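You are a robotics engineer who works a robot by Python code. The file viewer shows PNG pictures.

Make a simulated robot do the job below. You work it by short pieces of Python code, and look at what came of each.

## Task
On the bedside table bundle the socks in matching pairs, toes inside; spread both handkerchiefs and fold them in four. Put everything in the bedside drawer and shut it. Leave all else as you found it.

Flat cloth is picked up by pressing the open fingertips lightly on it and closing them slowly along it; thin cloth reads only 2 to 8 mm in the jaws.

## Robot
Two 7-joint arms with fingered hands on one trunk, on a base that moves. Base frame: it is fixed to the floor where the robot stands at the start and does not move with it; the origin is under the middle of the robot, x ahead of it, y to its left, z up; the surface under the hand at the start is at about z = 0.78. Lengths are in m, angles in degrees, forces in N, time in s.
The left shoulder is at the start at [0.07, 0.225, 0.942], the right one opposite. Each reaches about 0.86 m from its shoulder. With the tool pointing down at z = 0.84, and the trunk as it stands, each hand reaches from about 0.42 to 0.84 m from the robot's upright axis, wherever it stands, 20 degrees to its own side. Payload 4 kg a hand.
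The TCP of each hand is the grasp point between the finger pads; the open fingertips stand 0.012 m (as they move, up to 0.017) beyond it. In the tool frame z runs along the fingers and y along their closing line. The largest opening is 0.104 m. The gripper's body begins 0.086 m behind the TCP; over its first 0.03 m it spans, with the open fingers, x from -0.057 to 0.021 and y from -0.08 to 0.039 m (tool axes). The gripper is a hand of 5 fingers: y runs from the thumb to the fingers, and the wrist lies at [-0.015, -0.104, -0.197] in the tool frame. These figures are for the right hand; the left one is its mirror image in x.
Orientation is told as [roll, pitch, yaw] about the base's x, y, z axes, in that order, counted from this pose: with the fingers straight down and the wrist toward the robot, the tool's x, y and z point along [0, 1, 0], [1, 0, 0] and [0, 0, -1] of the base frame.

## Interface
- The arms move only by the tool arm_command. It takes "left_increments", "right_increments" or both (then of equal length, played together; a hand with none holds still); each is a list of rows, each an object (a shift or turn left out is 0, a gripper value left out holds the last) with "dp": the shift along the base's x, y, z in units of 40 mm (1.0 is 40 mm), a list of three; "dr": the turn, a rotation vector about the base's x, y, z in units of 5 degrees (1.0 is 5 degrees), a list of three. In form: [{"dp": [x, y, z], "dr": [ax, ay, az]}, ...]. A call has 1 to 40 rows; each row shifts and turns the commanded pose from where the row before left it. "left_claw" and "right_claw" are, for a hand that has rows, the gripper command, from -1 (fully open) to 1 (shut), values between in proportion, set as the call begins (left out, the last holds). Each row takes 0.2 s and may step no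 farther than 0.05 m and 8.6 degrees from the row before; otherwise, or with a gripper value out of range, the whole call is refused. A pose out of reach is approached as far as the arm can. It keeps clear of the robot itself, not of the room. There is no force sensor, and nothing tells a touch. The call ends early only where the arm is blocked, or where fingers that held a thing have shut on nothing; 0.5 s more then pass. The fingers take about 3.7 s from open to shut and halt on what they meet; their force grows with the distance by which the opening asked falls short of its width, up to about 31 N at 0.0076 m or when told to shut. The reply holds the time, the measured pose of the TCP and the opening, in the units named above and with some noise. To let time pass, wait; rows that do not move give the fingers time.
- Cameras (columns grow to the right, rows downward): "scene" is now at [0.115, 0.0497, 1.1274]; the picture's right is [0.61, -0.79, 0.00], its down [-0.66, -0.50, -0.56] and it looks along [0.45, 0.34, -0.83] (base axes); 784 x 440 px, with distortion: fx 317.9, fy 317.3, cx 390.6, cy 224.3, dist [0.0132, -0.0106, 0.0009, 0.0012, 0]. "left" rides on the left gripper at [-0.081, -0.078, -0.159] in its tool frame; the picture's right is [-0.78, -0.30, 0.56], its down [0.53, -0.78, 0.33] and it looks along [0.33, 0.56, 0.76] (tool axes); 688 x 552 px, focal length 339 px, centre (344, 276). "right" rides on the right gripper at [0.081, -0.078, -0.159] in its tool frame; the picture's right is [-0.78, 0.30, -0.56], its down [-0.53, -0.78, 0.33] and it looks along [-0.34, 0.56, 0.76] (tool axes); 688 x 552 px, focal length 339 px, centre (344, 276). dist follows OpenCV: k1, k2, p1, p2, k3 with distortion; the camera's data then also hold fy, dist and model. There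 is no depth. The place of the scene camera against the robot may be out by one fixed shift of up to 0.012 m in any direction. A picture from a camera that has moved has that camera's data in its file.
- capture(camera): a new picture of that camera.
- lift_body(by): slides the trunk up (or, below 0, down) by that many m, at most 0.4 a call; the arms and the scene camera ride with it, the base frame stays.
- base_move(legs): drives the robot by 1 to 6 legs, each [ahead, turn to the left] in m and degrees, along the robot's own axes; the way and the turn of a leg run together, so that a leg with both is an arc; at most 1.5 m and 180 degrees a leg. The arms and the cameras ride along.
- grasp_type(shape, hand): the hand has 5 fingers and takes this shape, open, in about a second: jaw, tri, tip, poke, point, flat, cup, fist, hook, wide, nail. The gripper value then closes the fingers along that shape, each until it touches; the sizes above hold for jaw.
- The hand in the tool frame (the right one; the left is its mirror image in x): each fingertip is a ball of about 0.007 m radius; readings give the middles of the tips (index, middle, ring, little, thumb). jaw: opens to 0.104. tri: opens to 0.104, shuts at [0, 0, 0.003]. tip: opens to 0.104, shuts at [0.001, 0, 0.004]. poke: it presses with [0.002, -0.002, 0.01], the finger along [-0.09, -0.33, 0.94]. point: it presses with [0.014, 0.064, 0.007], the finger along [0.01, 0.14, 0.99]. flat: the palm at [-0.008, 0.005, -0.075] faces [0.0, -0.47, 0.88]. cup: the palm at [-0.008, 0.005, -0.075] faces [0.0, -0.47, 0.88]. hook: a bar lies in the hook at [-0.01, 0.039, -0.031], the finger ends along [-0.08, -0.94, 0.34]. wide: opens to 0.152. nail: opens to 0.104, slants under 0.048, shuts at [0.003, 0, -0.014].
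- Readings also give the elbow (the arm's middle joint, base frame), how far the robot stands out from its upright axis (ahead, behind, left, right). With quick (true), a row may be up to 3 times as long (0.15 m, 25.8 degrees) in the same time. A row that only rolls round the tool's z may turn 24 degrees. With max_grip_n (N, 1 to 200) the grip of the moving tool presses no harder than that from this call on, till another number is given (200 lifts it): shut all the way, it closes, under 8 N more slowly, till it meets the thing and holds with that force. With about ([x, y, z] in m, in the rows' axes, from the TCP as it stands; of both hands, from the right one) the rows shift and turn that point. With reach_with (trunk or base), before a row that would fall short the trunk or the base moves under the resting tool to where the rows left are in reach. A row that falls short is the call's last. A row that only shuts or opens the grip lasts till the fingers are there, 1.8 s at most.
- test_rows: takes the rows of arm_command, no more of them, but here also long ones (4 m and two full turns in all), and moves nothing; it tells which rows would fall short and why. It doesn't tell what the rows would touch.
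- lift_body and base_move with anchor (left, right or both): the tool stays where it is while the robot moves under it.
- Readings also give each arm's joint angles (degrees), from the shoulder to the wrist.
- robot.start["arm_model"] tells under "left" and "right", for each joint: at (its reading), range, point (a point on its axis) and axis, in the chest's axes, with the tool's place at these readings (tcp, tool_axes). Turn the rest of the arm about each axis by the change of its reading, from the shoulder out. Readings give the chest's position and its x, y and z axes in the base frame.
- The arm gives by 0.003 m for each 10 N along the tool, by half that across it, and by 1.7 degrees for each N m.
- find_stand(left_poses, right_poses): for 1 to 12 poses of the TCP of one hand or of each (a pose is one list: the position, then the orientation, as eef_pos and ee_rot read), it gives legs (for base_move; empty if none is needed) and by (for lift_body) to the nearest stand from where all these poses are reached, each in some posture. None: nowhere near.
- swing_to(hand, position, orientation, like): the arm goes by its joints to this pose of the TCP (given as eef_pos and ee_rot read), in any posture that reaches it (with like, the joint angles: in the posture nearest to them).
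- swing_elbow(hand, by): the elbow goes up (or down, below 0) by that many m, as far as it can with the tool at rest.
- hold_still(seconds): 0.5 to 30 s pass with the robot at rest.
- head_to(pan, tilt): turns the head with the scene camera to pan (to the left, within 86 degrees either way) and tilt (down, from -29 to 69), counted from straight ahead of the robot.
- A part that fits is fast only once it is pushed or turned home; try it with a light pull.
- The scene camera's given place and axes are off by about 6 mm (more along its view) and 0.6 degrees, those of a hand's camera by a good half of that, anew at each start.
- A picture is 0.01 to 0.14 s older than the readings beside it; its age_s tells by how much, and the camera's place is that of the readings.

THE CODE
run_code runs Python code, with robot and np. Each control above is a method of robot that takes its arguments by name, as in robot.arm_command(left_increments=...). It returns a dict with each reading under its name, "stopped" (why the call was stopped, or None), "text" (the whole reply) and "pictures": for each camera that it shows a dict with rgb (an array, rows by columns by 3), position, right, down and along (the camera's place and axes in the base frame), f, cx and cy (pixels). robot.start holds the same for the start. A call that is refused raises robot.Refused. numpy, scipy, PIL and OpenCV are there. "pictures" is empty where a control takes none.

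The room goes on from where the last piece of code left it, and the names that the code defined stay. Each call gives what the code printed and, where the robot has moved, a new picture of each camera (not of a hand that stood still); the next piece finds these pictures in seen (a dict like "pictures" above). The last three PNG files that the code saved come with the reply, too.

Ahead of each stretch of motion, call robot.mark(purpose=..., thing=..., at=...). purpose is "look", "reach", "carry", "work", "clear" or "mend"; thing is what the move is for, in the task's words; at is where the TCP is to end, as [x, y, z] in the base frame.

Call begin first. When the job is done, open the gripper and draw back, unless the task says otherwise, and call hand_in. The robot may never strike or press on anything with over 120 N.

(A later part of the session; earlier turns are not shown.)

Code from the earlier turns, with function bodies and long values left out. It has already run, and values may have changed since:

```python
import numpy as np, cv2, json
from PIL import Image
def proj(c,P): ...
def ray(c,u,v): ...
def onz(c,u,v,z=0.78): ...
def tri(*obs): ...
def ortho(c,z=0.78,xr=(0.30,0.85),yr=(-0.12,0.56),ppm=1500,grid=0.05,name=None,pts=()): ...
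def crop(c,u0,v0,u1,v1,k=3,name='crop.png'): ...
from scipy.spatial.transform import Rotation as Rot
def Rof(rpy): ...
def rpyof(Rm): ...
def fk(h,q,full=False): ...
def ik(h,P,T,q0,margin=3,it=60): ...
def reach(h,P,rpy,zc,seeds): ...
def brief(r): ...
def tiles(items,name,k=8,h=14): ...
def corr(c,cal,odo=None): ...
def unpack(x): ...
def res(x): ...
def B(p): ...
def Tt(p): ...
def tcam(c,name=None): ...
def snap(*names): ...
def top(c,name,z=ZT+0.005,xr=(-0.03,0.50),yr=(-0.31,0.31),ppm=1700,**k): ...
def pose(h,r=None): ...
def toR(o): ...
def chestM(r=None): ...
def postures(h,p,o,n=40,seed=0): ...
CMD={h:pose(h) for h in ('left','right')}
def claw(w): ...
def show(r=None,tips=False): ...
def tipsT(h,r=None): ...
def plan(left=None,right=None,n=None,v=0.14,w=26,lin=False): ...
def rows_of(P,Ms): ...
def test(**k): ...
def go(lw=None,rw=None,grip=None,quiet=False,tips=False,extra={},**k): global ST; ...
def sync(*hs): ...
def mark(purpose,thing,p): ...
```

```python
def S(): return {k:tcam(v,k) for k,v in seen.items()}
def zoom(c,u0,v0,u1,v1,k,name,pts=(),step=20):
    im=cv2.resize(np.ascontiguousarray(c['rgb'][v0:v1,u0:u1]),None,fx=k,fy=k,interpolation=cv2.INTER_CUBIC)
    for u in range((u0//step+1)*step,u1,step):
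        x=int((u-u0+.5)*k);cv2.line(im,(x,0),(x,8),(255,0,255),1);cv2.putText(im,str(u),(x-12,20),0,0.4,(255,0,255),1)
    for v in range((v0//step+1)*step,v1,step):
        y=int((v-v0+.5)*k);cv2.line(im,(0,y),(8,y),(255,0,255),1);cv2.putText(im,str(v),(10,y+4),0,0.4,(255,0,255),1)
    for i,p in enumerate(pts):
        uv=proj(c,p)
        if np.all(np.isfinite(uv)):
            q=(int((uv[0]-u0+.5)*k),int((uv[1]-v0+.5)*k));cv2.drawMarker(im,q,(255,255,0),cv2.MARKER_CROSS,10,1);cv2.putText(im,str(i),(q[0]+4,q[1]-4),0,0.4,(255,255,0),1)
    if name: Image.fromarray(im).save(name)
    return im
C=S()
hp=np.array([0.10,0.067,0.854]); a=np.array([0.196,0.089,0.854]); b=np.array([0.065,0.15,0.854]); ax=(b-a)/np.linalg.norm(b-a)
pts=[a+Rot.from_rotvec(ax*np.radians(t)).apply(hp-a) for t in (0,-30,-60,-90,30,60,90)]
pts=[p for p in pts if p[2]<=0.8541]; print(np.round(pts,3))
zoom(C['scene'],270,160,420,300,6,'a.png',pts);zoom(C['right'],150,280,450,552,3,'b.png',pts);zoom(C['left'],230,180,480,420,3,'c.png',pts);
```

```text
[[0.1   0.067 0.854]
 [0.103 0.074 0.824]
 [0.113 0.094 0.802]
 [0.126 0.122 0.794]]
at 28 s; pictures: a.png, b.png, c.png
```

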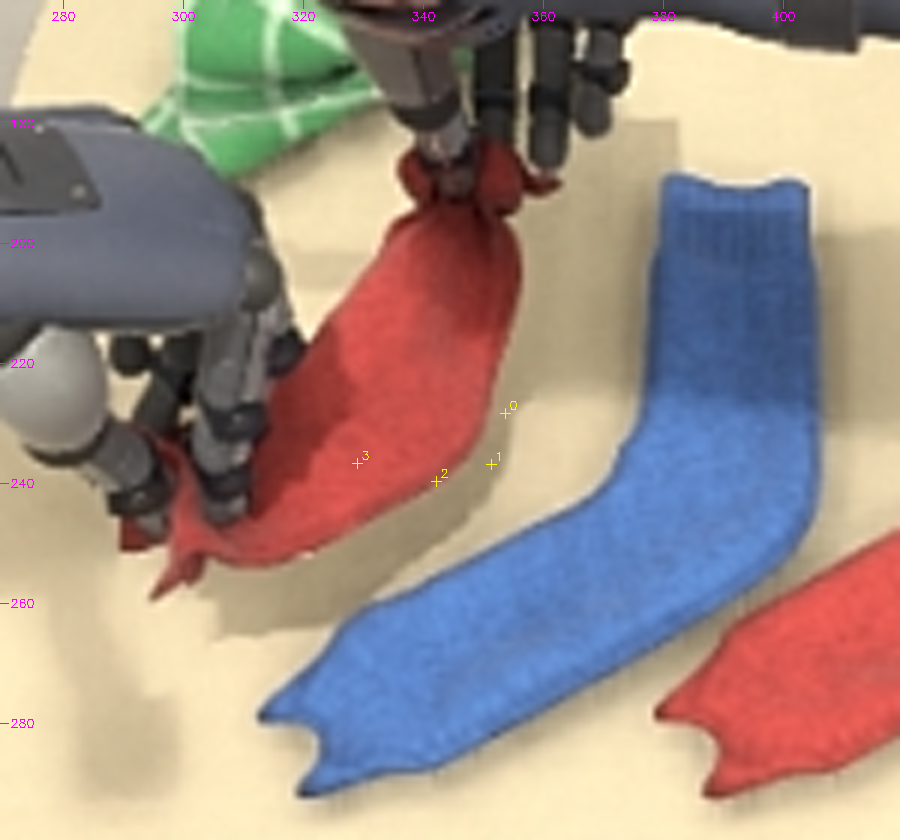

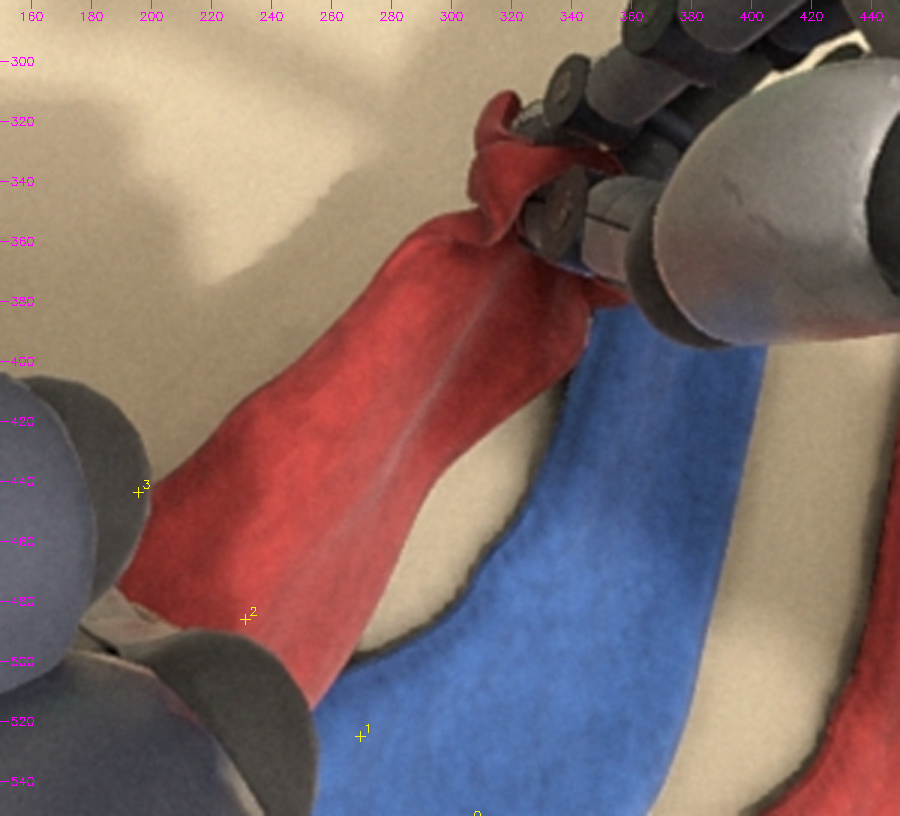

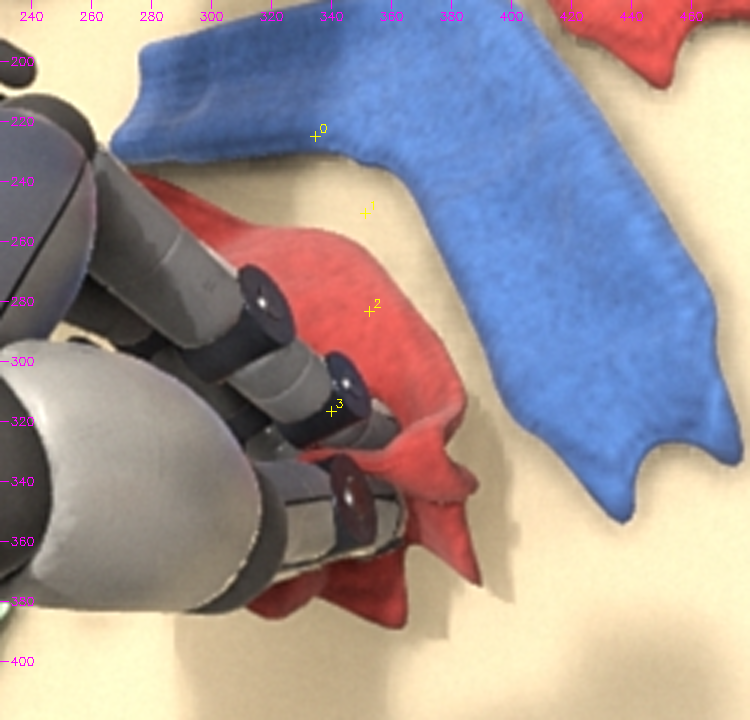

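```python
Lt=np.array([0.065,-0.0515,0]);Rt=np.array([0.196,-0.113,0]);ov=np.array([-0.008,-0.017,0]);Z=lambda z:np.array([0,0,z])
go(left=[(Lt+ov+Z(0.862),None),(Lt+ov+Z(0.838),None),(Lt+ov*0.3+Z(0.815),None),(Lt+Z(0.7975),None)],
   right=[(Rt+ov+Z(0.862),None),(Rt+ov+Z(0.838),None),(Rt+ov*0.3+Z(0.815),None),(Rt+Z(0.7975),None)],n=[10,3,3,3],tips=True)
```

```text
t=32.3 stopped=None chest z=1.102
 left: p=[0.0648, -0.0526, 0.7975] rpy=[0.1, -0.1, -56.8] err_mm=[-0.2, -1.1, 0.0] 0.3deg w=0.0 q=[41, 18, -57, 114, 40, -80, 14] el=[-0.08, 0.31, 0.87]
    tips [[-0.0044, 0.0053, 0.0048], [0.0107, 0.0049, 0.0046], [0.0277, -0.0001, 0.001], [0.0425, 0.001, -0.0119], [0.0008, -0.0089, 0.0051]] low z [0.7857, 0.7859, 0.7895, 0.8025, 0.7854]
 right: p=[0.1959, -0.1128, 0.7978] rpy=[0.1, -0.1, 0.1] err_mm=[-0.1, 0.2, 0.3] 0.2deg w=0.0 q=[77, 36, -93, 105, -139, 72, -102] el=[-0.04, -0.41, 1.04]
    tips [[0.008, 0.0053, 0.005], [-0.0111, 0.0026, 0.0047], [-0.0275, -0.0009, 0.0009], [-0.0429, 0.0015, -0.0123], [-0.0003, -0.0082, 0.0037]] low z [0.7858, 0.7861, 0.7899, 0.803, 0.7871]
at 32 s; pictures: scene, right, left
```

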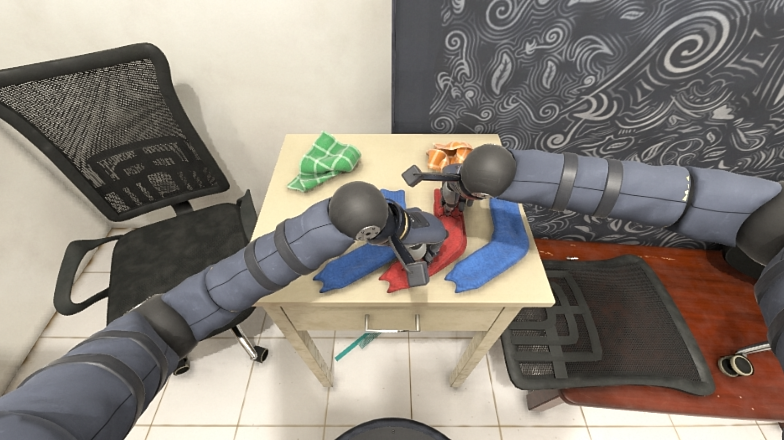

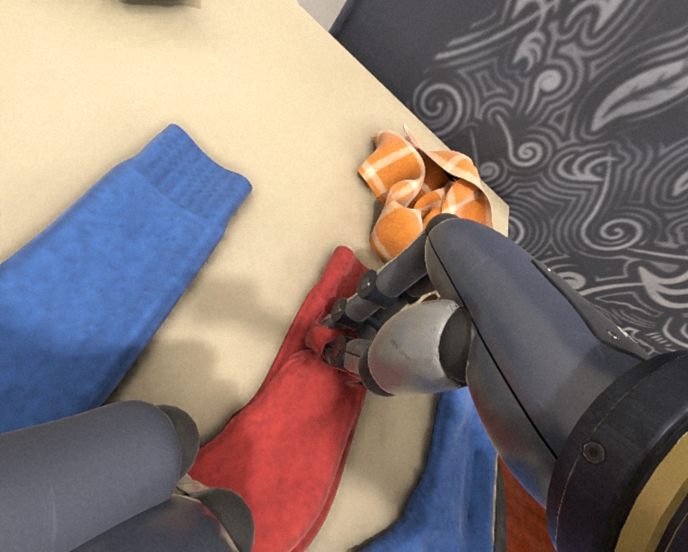

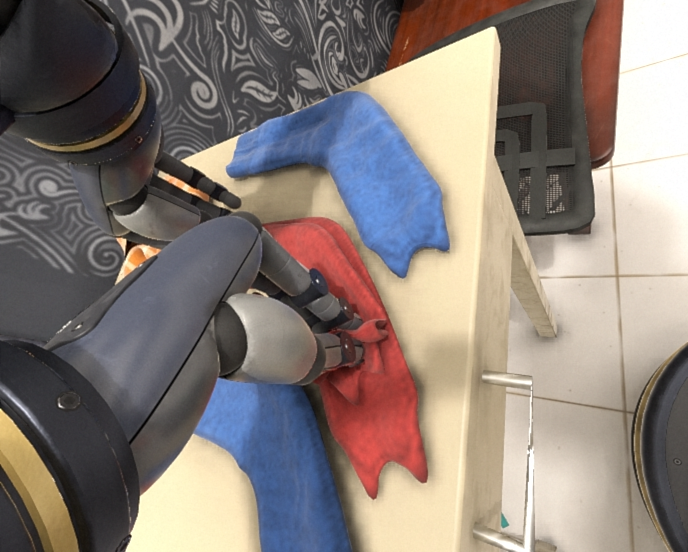

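```python
mark('clear','red sock laid on its match',[0.216,-0.113,0.796])
d_f=np.array([0.55,-0.835,0])
go(left=[(Lt-0.002*d_f+Z(0.7952),None),(Lt-0.022*d_f+Z(0.7952),None)],right=[(Rt+[0.002,0,0.7952],None),(Rt+[0.022,0,0.7952],None)],n=[2,8],lin=True,lw=0.05,rw=0.05,tips=True)
```

```text
t=35.4 stopped=None chest z=1.102
 left: p=[0.0535, -0.0334, 0.7955] rpy=[0.1, -0.2, -56.8] err_mm=[0.6, -0.3, 0.3] 0.3deg w=0.0315 q=[40, 22, -56, 118, 41, -80, 14] el=[-0.09, 0.33, 0.87]
    tips [[-0.0055, 0.0235, 0.0043], [0.0103, 0.0242, 0.004], [0.028, 0.0177, 0.0006], [0.0427, 0.02, -0.0117], [0.0001, -0.0232, 0.0032]] low z [0.7843, 0.7846, 0.788, 0.8003, 0.7852]
 right: p=[0.2181, -0.1132, 0.7953] rpy=[0.1, -0.1, 0.2] err_mm=[0.1, -0.2, 0.1] 0.2deg w=0.028 q=[77, 35, -92, 100, -138, 69, -105] el=[-0.03, -0.4, 1.04]
    tips [[0.0062, 0.0217, 0.0044], [-0.0115, 0.0173, 0.0037], [-0.0275, 0.0148, 0.0008], [-0.0432, 0.0157, -0.0124], [0.001, -0.0239, 0.0031]] low z [0.7839, 0.7846, 0.7875, 0.8007, 0.7852]
at 35 s; pictures: scene, right, left
```

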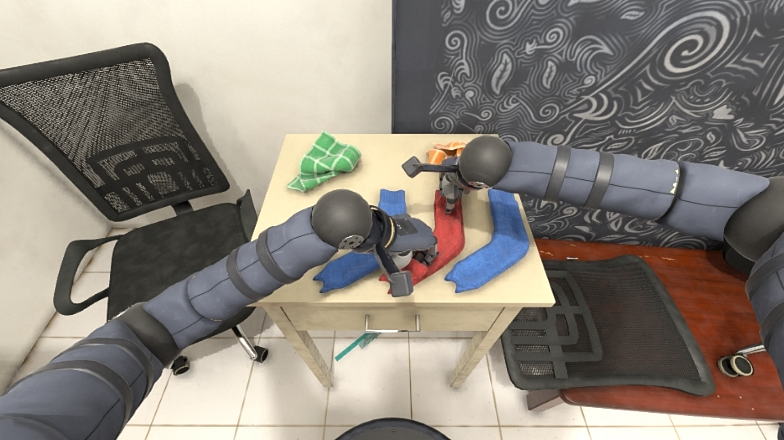

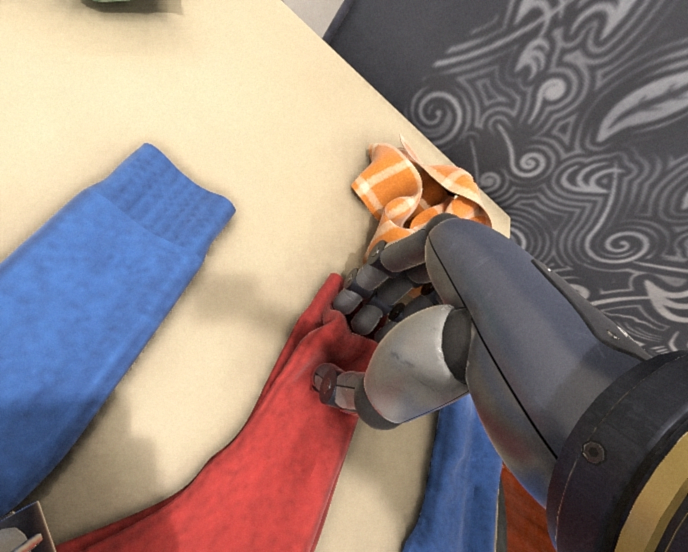

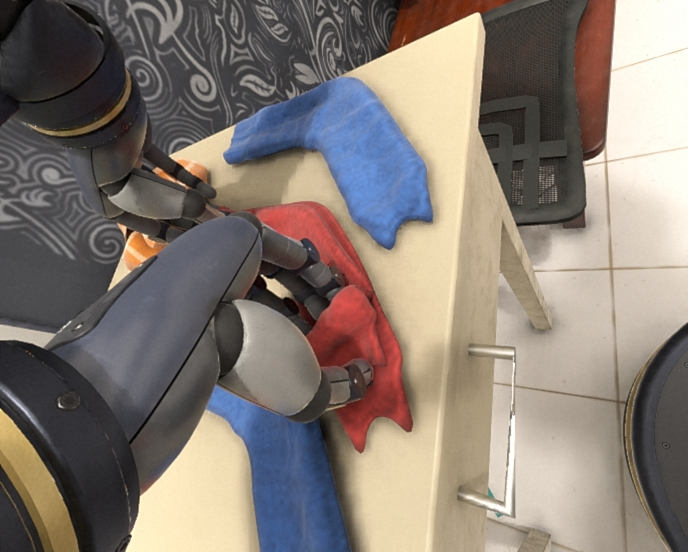

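```python
show(tips=True)
a,b,c=snap('scene','left','right')
zoom(b,220,160,480,480,3,'a.png');zoom(c,180,220,460,520,3,'b.png');
for cc in (b,c): print(cc['position'].round(4))
print(CMD)
```

```text
t=35.4 stopped=None chest z=1.102
 left: p=[0.0535, -0.0334, 0.7955] rpy=[0.1, -0.2, -56.8] err_mm=[0.6, -0.3, 0.3] 0.3deg w=0.0315 q=[40, 22, -56, 118, 41, -80, 14] el=[-0.09, 0.33, 0.87]
    tips [[-0.0055, 0.0235, 0.0043], [0.0103, 0.0242, 0.004], [0.028, 0.0177, 0.0006], [0.0427, 0.02, -0.0117], [0.0001, -0.0232, 0.0032]] low z [0.7843, 0.7846, 0.788, 0.8003, 0.7852]
 right: p=[0.2181, -0.1132, 0.7953] rpy=[0.1, -0.1, 0.2] err_mm=[0.1, -0.2, 0.1] 0.2deg w=0.028 q=[77, 35, -92, 100, -138, 69, -105] el=[-0.03, -0.4, 1.04]
    tips [[0.0062, 0.0217, 0.0044], [-0.0115, 0.0173, 0.0037], [-0.0275, 0.0148, 0.0008], [-0.0432, 0.0157, -0.0124], [0.001, -0.0239, 0.0031]] low z [0.7839, 0.7846, 0.7875, 0.8007, 0.7852]
[-0.0613 -0.0115  0.9551]
[ 0.1395 -0.0323  0.9532]
{'left': (array([ 0.0529 , -0.03313,  0.7952 ]), array([[ 8.34847863e-01,  5.50480740e-01,  2.94282715e-19],
       [ 5.50480740e-01, -8.34847863e-01,  1.37629934e-19],
       [ 1.80664425e-19,  1.18927562e-19, -1.00000000e+00]])), 'right': (array([ 0.218 , -0.113 ,  0.7952]), array([[ 2.34331430e-18,  1.00000000e+00,  0.00000000e+00],
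       [ 1.00000000e+00,  8.36484765e-19,  0.00000000e+00],
       [ 0.00000000e+00,  0.00000000e+00, -1.00000000e+00]]))}
at 35 s; pictures: a.png, b.png
```

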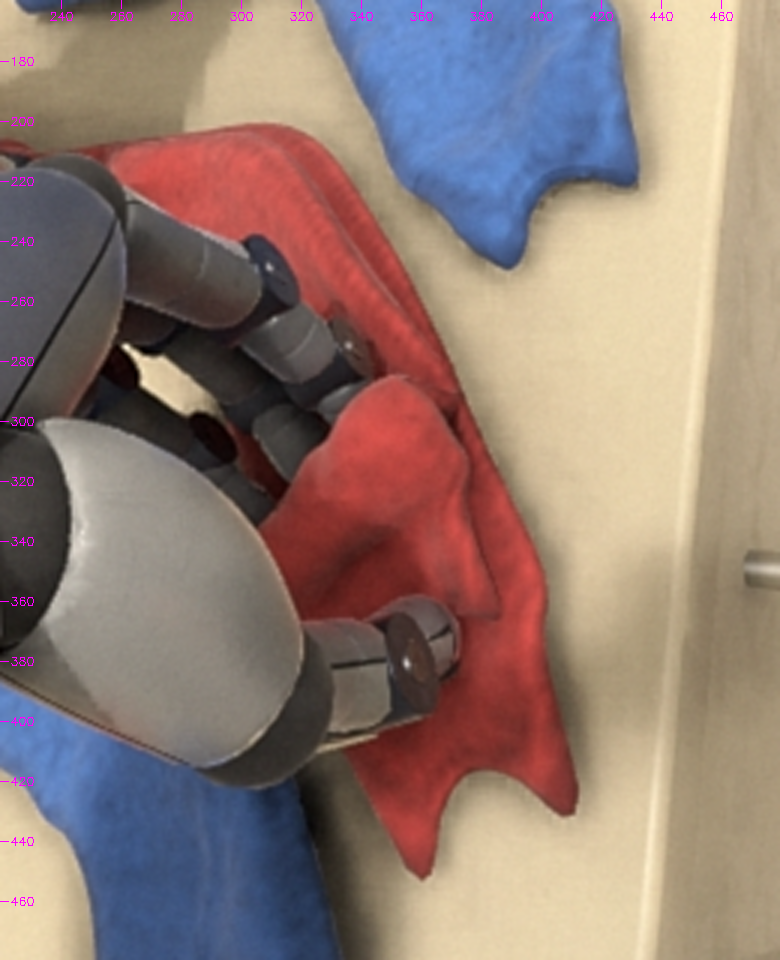

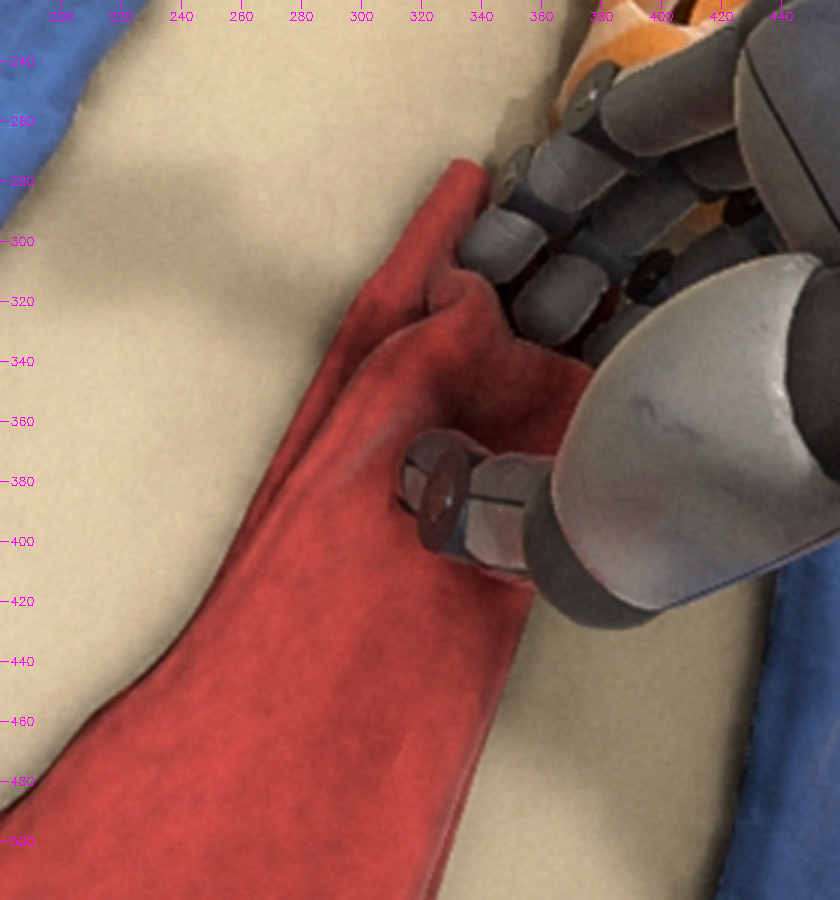

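```python
def ori(yaw,tilt=0,roll=0):
    d=np.array([np.cos(np.radians(yaw)),np.sin(np.radians(yaw)),0])
    return Rot.from_rotvec(np.cross(d,[0,0,1])*np.radians(tilt)).as_matrix()@Rot.from_rotvec(d*np.radians(roll)).as_matrix()@Rof([0,0,yaw])
mark('work','smooth the red socks',[0.040,-0.013,0.795])
pl_=np.array([0.0529,-0.0331,0])-0.025*d_f
go(left=[(pl_+Z(0.7955),ori(-56.6,3))],right=[([0.232,-0.113,0.7958],None)],n=7,tips=True)
a,b,c=snap('scene','left','right')
zoom(b,220,160,480,480,3,'a.png');zoom(c,180,220,460,520,3,'b.png');
```

```text
t=37.3 stopped=None chest z=1.1019
 left: p=[0.0398, -0.0126, 0.7959] rpy=[0.2, -2.9, -56.4] err_mm=[0.6, -0.4, 0.4] 0.3deg w=0.0511 q=[36, 27, -54, 123, 40, -77, 14] el=[-0.11, 0.36, 0.86]
    tips [[-0.0063, 0.0324, 0.0037], [0.0109, 0.0334, 0.0037], [0.0281, 0.033, 0.0002], [0.0417, 0.0336, -0.0123], [-0.0006, -0.0335, 0.003]] low z [0.7868, 0.7869, 0.7905, 0.803, 0.7842]
 right: p=[0.2311, -0.1136, 0.7954] rpy=[0.0, 0.0, 0.2] err_mm=[-0.9, -0.6, -0.4] 0.2deg w=0.0238 q=[77, 34, -92, 96, -137, 68, -107] el=[-0.03, -0.39, 1.04]
    tips [[0.0063, 0.0193, 0.0038], [-0.0102, 0.014, 0.0041], [-0.0287, 0.0123, 0.0011], [-0.0431, 0.0139, -0.012], [0.0006, -0.0215, 0.0034]] low z [0.7846, 0.7843, 0.7873, 0.8004, 0.785]
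at 38 s; pictures: scene, right, left, a.png, b.png
```

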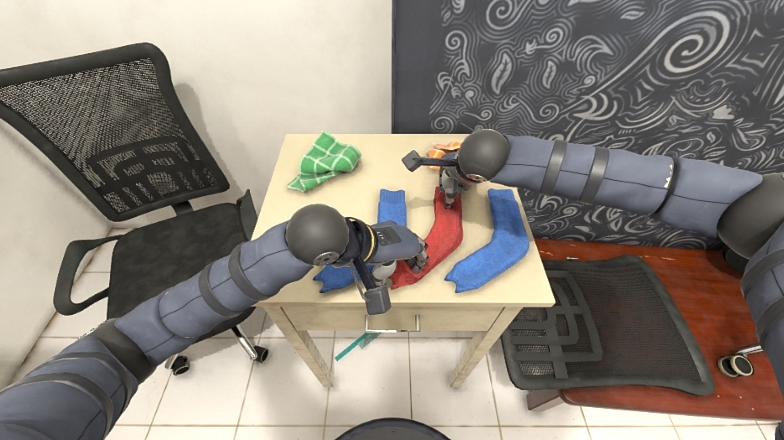

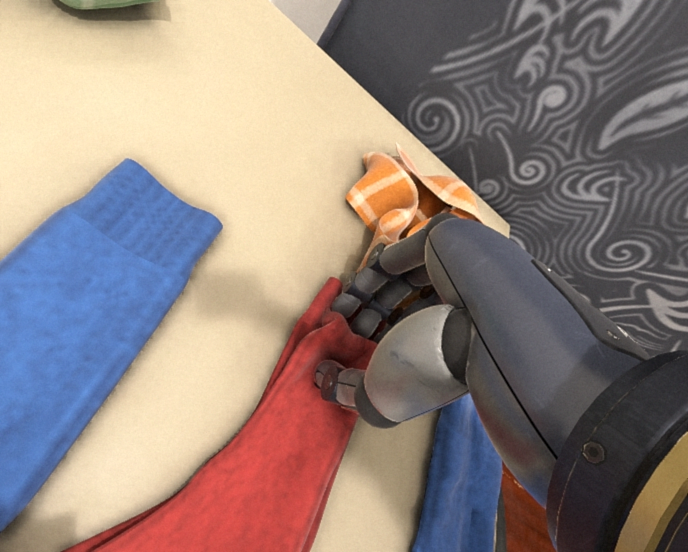

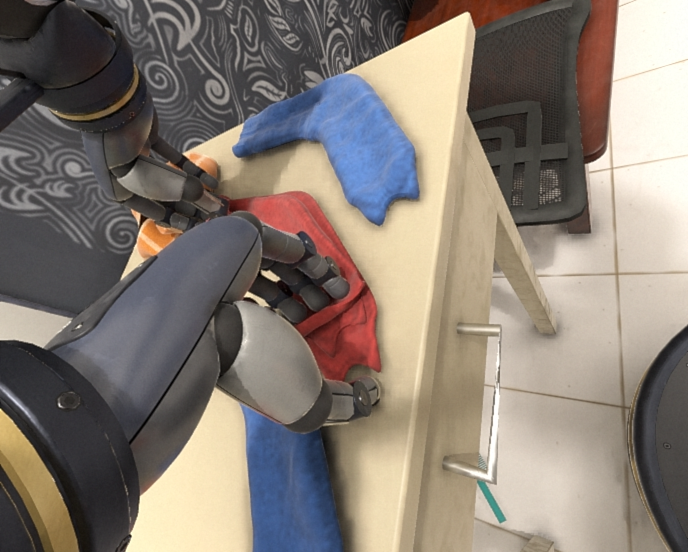

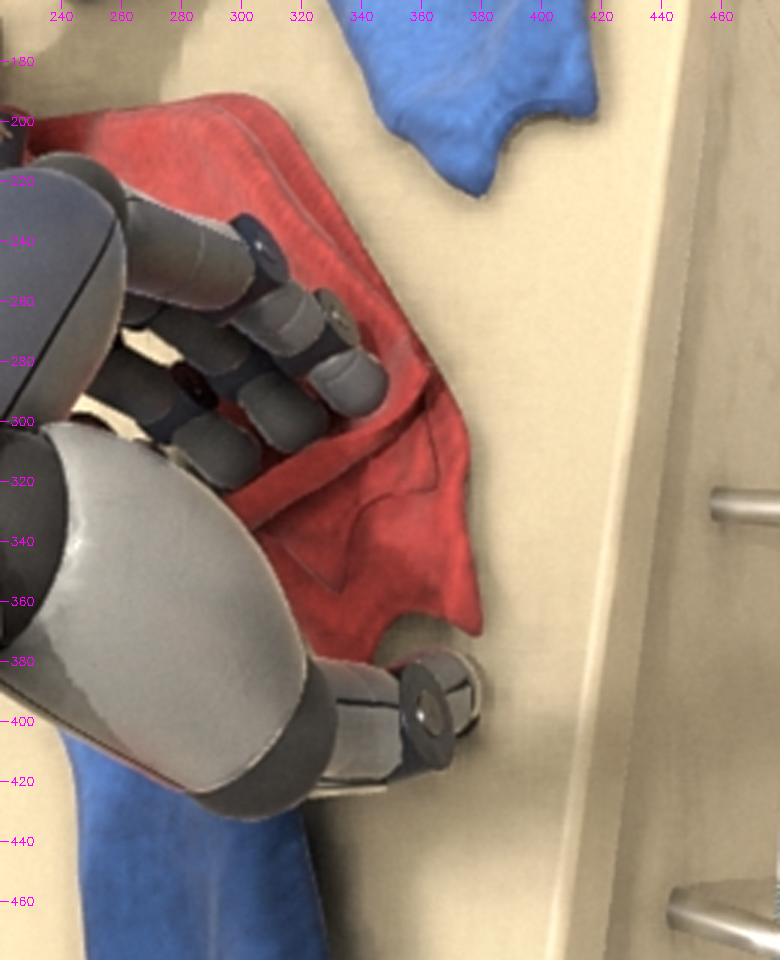

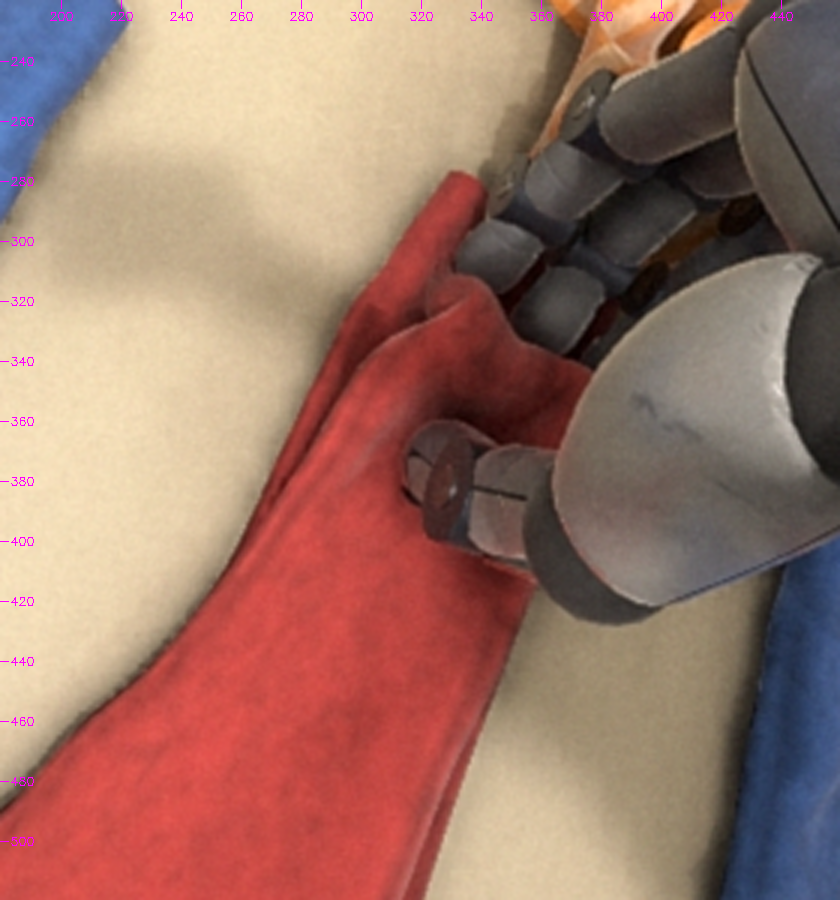

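```python
mark('work','fold the red toes in',[0.122,-0.108,0.82])
p0=pl_+np.array([0.003,0.002,0])
go(left=[(p0+Z(0.7925),ori(-56.6,8))],n=3,tips=True)
go(left=[(p0+0.021*d_f+Z(0.7935),ori(-56.6,4)),(None,None)],n=[8,2],lin=True,lw=0,grip=15,tips=True)
a,b,c=snap('scene','left','right')
zoom(b,220,160,480,480,3,'a.png');
```

```text
t=38.6 stopped=None chest z=1.102
 left: p=[0.041, -0.011, 0.7963] rpy=[-0.1, -7.9, -56.4] err_mm=[-1.2, -0.7, 3.8] 0.2deg w=0.05 q=[33, 30, -53, 125, 39, -71, 13] el=[-0.13, 0.37, 0.86]
    tips [[-0.0063, 0.0324, 0.0037], [0.0107, 0.031, 0.0042], [0.0281, 0.033, 0.0002], [0.0417, 0.0336, -0.0123], [-0.0012, -0.033, 0.0031]] low z [0.7901, 0.7894, 0.7936, 0.806, 0.7817]
 right: p=[0.2312, -0.1137, 0.7957] rpy=[0.0, -0.1, 0.1] err_mm=[-0.8, -0.7, -0.1] 0.1deg w=0.0234 q=[77, 34, -92, 96, -137, 68, -107] el=[-0.03, -0.39, 1.04]
    tips [[0.0063, 0.0193, 0.0038], [-0.0102, 0.014, 0.0041], [-0.0287, 0.011, -0.0001], [-0.0426, 0.0125, -0.0123], [-0.0008, -0.0206, 0.0029]] low z [0.7849, 0.7846, 0.7888, 0.801, 0.7858]
t=41.1 stopped=None chest z=1.102
 left: p=[0.0538, -0.0293, 0.797] rpy=[0.1, -4.6, -56.6] err_mm=[0.1, -1.5, 3.5] 0.6deg w=0.0 q=[37, 24, -55, 120, 39, -75, 13] el=[-0.11, 0.34, 0.86]
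    tips [[-0.0059, 0.0021, 0.0042], [0.0116, 0.0019, 0.0054], [0.0285, -0.0002, 0.0002], [0.0432, 0.0021, -0.0122], [0.0019, -0.0076, 0.0049]] low z [0.786, 0.7848, 0.7898, 0.8024, 0.7845]
 right: p=[0.2313, -0.1137, 0.7958] rpy=[0.1, -0.1, 0.1] err_mm=[-0.7, -0.7, 0.0] 0.2deg w=0.0231 q=[77, 34, -92, 96, -137, 68, -107] el=[-0.03, -0.39, 1.04]
    tips [[0.0063, 0.0193, 0.0038], [-0.0102, 0.014, 0.0041], [-0.0287, 0.011, -0.0001], [-0.0426, 0.0125, -0.0123], [-0.0008, -0.0206, 0.0029]] low z [0.785, 0.7847, 0.7889, 0.801, 0.7859]
at 41 s; pictures: scene, left, a.png
```

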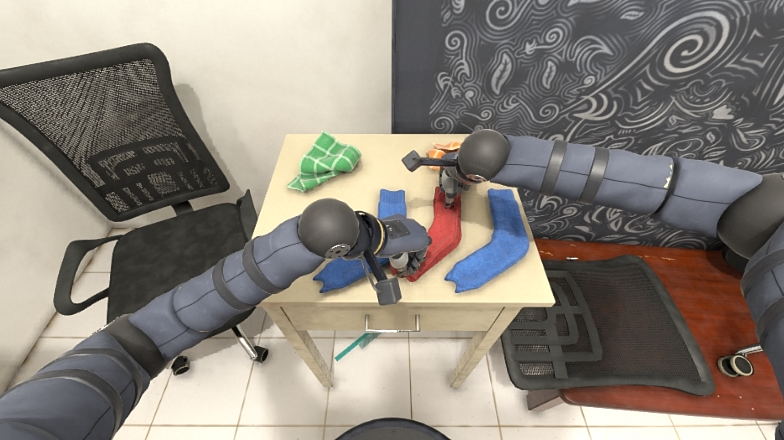

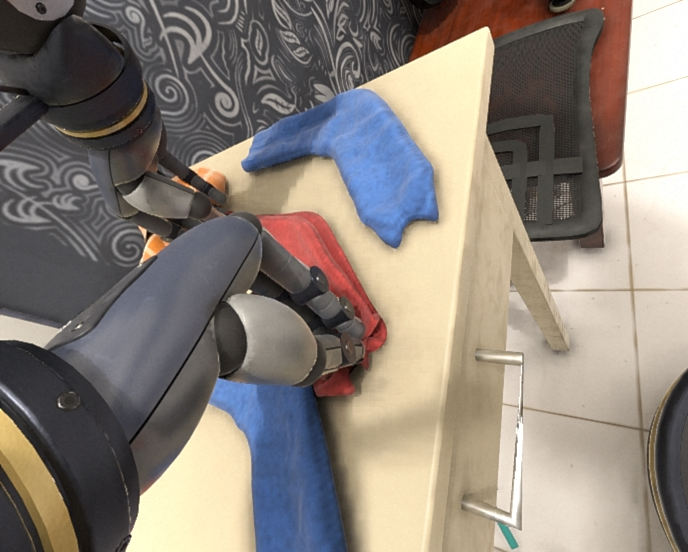

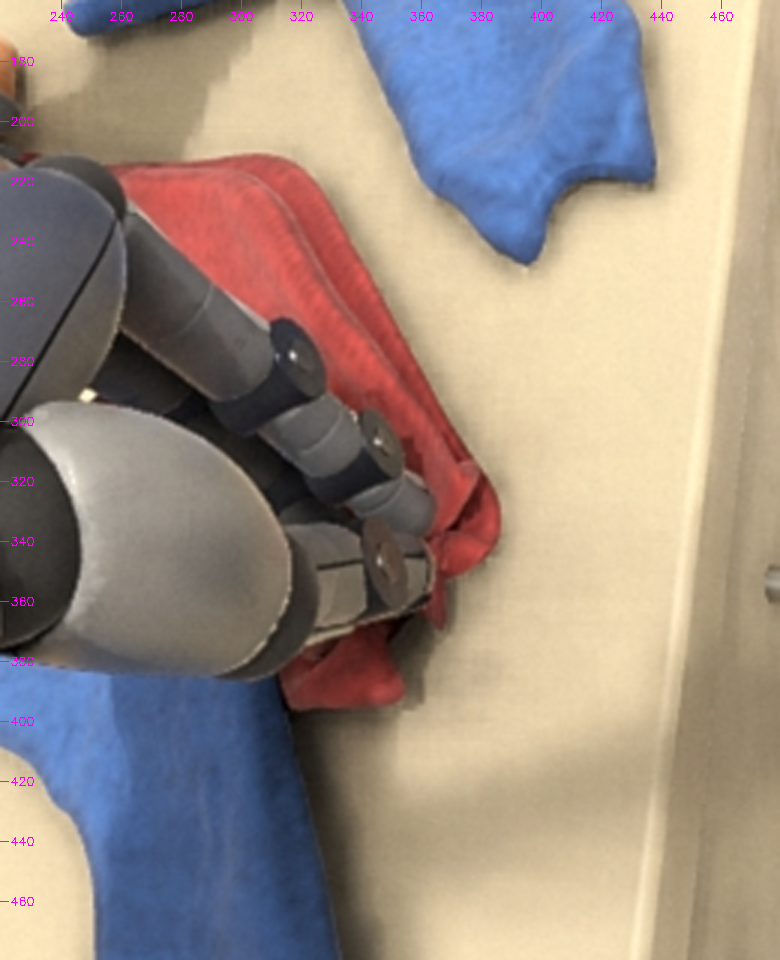

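```python
p1=p0+0.021*d_f
go(left=[(p1+0.006*d_f+Z(0.825),ori(-56.6,3))],n=5,tips=True)
a,b,c=snap('scene','left','right')
zoom(b,220,160,480,480,3,'a.png');zoom(a,330,190,500,320,6,'b.png');
```

```text
t=42.6 stopped=None chest z=1.1019
 left: p=[0.0571, -0.0337, 0.8248] rpy=[-0.2, -3.2, -56.5] err_mm=[0.1, -0.9, -0.2] 0.3deg w=0.0 q=[41, 22, -54, 120, 42, -80, 15] el=[-0.09, 0.33, 0.88]
    tips [[-0.0069, 0.0046, 0.005], [0.0113, 0.0024, 0.0039], [0.0281, 0.0037, -0.0003], [0.0415, 0.005, -0.0127], [0.0004, -0.0039, 0.0033]] low z [0.8131, 0.814, 0.8182, 0.8306, 0.8143]
 right: p=[0.2318, -0.1138, 0.7955] rpy=[0.0, -0.1, 0.1] err_mm=[-0.2, -0.8, -0.3] 0.1deg w=0.0231 q=[77, 34, -92, 96, -137, 68, -107] el=[-0.03, -0.39, 1.04]
    tips [[0.0063, 0.0193, 0.0038], [-0.0102, 0.014, 0.0041], [-0.0287, 0.011, -0.0001], [-0.0426, 0.0125, -0.0123], [-0.0008, -0.0206, 0.0029]] low z [0.7847, 0.7844, 0.7886, 0.8008, 0.7856]
at 43 s; pictures: scene, left, a.png, b.png
```

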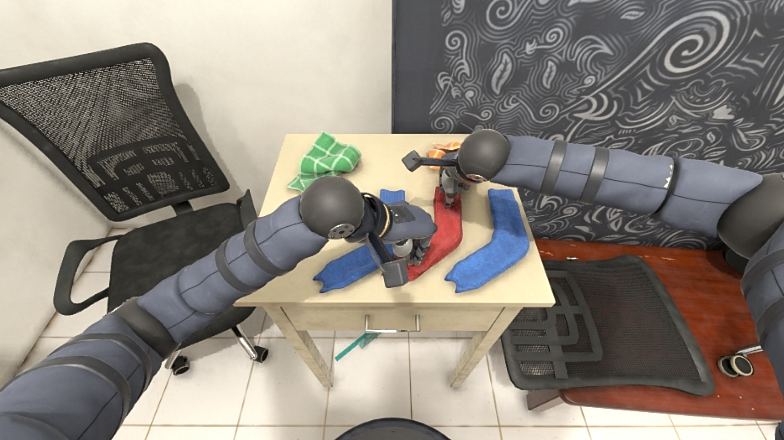

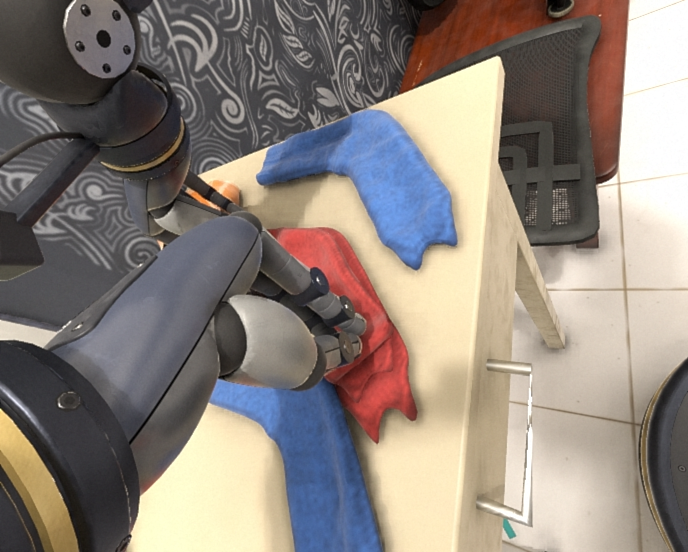

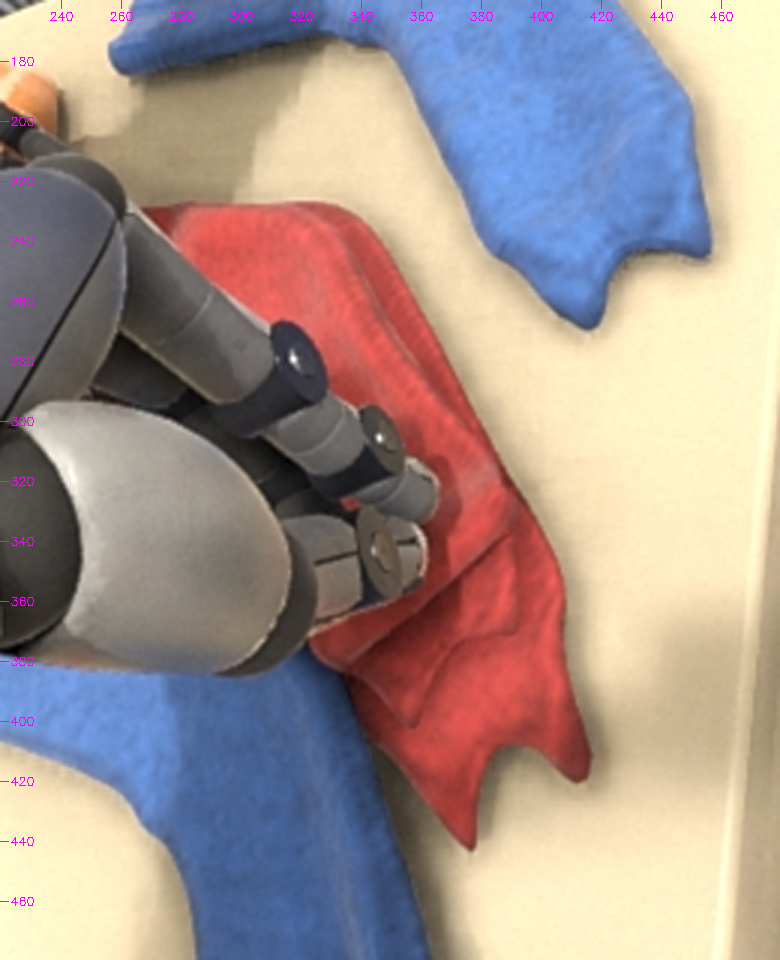

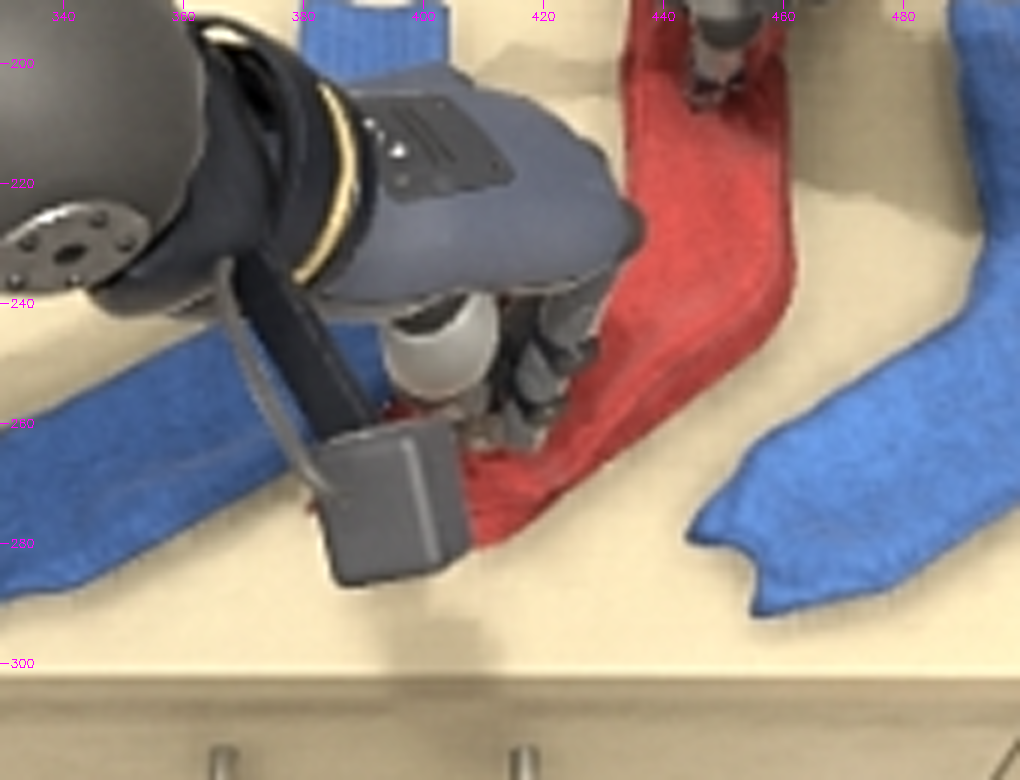

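```python
ZT=0.780
for nm,uv in dict(lownotch=(390,407),lowh1=(414,420),lowh2=(377,442),topnotch=(372,375),toph1=(391,370),toph2=(357,401),zf1=(391,328),zf2=(337,381),heel=(337,230)).items(): print(nm,onz(b,*uv,0.785).round(4))
ortho(b,z=0.785,xr=(-0.02,0.18),yr=(-0.18,0.08),ppm=4000,grid=0.02,name='a.png');
```

```text
lownotch [ 0.0431 -0.002   0.785 ]
lowh1 [0.0267 0.0019 0.785 ]
lowh2 [0.048  0.0189 0.785 ]
topnotch [ 0.0595 -0.0186  0.785 ]
toph1 [ 0.0464 -0.0236  0.785 ]
toph2 [ 0.0672 -0.001   0.785 ]
zf1 [ 0.0514 -0.0505  0.785 ]
zf2 [ 0.0865 -0.0106  0.785 ]
heel [ 0.1198 -0.133   0.785 ]
at 43 s; pictures: a.png
```

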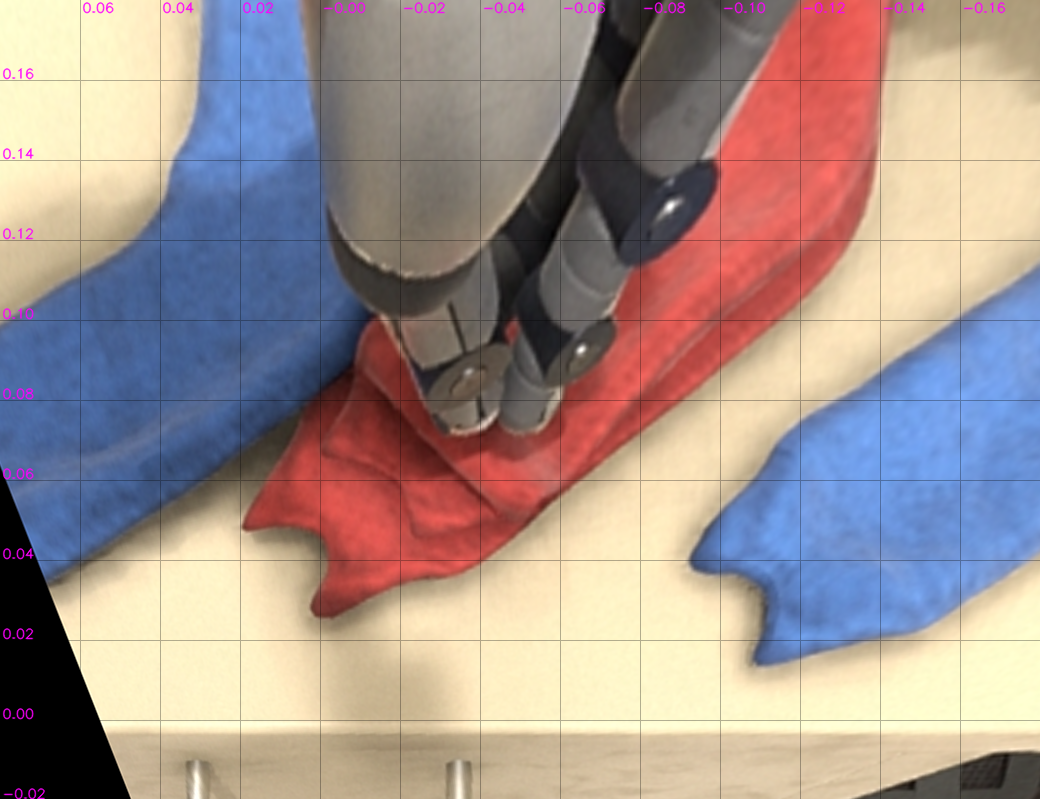

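```python
mark('mend','pinch both red toes again',[0.068,-0.034,0.793])
d_r=np.array([0.62,-0.785,0]);p0=np.array([0.067,-0.034,0])
go(left=[(p0+Z(0.812),ori(-52,3.5)),(p0+Z(0.7928),None)],n=[7,4],lw=0.041,tips=True)
b=snap('left');zoom(b,220,160,480,480,3,'a.png');
```

```text
t=45.4 stopped=None chest z=1.1021
 left: p=[0.0665, -0.0345, 0.7949] rpy=[0.3, -3.5, -52.0] err_mm=[-0.5, -0.5, 2.1] 0.3deg w=0.0392 q=[38, 22, -55, 118, 36, -77, 17] el=[-0.1, 0.33, 0.86]
    tips [[-0.0061, 0.0266, 0.0035], [0.0112, 0.0269, 0.0043], [0.0283, 0.0286, -0.0001], [0.0429, 0.0305, -0.0126], [0.0002, -0.0279, 0.0029]] low z [0.786, 0.7853, 0.7899, 0.8026, 0.7833]
 right: p=[0.2314, -0.1137, 0.7958] rpy=[0.0, -0.1, 0.1] err_mm=[-0.6, -0.7, 0.0] 0.1deg w=0.0231 q=[77, 34, -92, 96, -137, 68, -107] el=[-0.03, -0.39, 1.04]
    tips [[0.0063, 0.0193, 0.0038], [-0.0102, 0.014, 0.0041], [-0.0287, 0.011, -0.0001], [-0.0426, 0.0125, -0.0123], [0.0006, -0.0207, 0.0016]] low z [0.785, 0.7847, 0.7889, 0.8011, 0.7872]
at 45 s; pictures: scene, left, a.png
```

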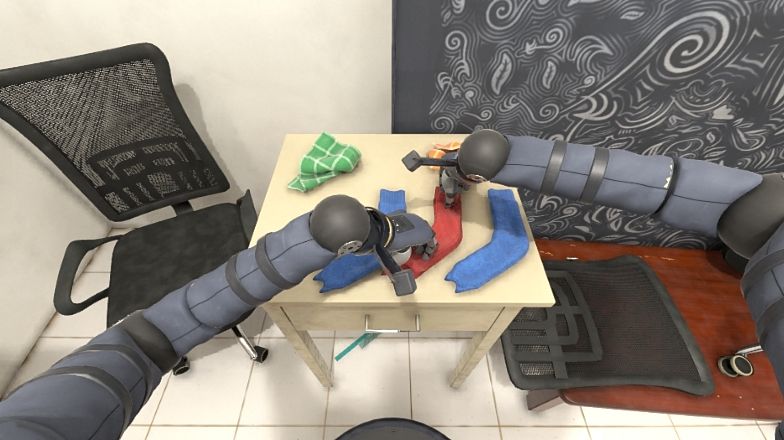

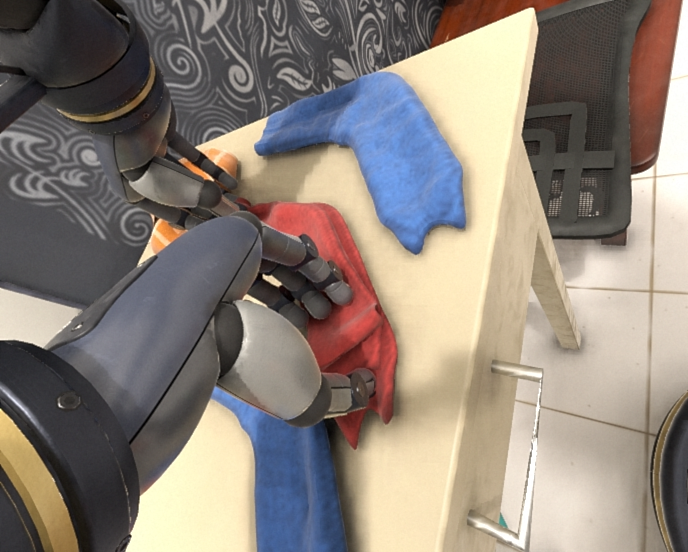

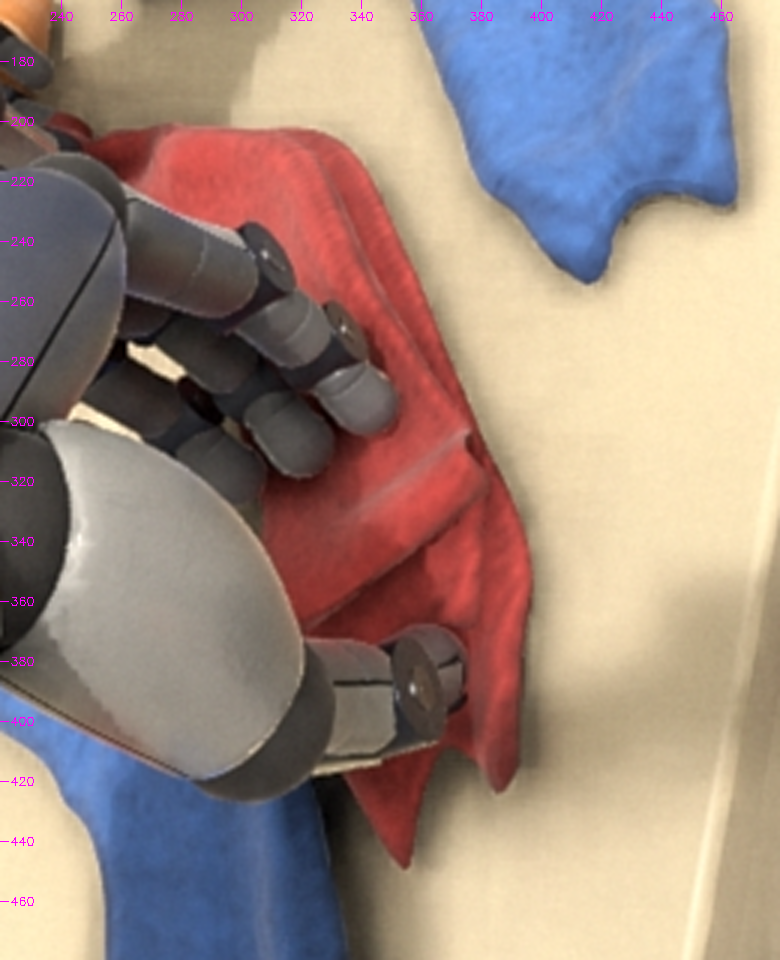

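```python
go(left=[(p0+0.011*d_r+Z(0.7935),ori(-52,7)),(None,None)],n=[7,2],lin=True,lw=0,grip=20,tips=True)
b=snap('left');zoom(b,220,160,480,480,3,'a.png');
```

```text
t=47.7 stopped=None chest z=1.1019
 left: p=[0.0746, -0.0431, 0.7949] rpy=[0.2, -6.9, -51.9] err_mm=[0.8, -0.5, 1.4] 0.2deg w=0.0 q=[37, 22, -55, 117, 34, -73, 17] el=[-0.11, 0.33, 0.86]
    tips [[-0.0116, 0.0032, 0.0037], [0.0113, 0.0041, 0.0045], [0.0276, 0.0, 0.001], [0.0428, 0.0009, -0.0122], [0.0005, -0.0094, 0.0026]] low z [0.7846, 0.784, 0.787, 0.8003, 0.7842]
 right: p=[0.2315, -0.1136, 0.7956] rpy=[0.0, -0.1, 0.1] err_mm=[-0.5, -0.6, -0.2] 0.1deg w=0.0231 q=[77, 34, -92, 96, -137, 68, -107] el=[-0.03, -0.39, 1.04]
    tips [[0.0063, 0.0193, 0.0038], [-0.0102, 0.014, 0.0041], [-0.0287, 0.011, -0.0001], [-0.0426, 0.0125, -0.0123], [0.0007, -0.0208, 0.003]] low z [0.7848, 0.7845, 0.7887, 0.8009, 0.7856]
at 48 s; pictures: scene, left, a.png
```

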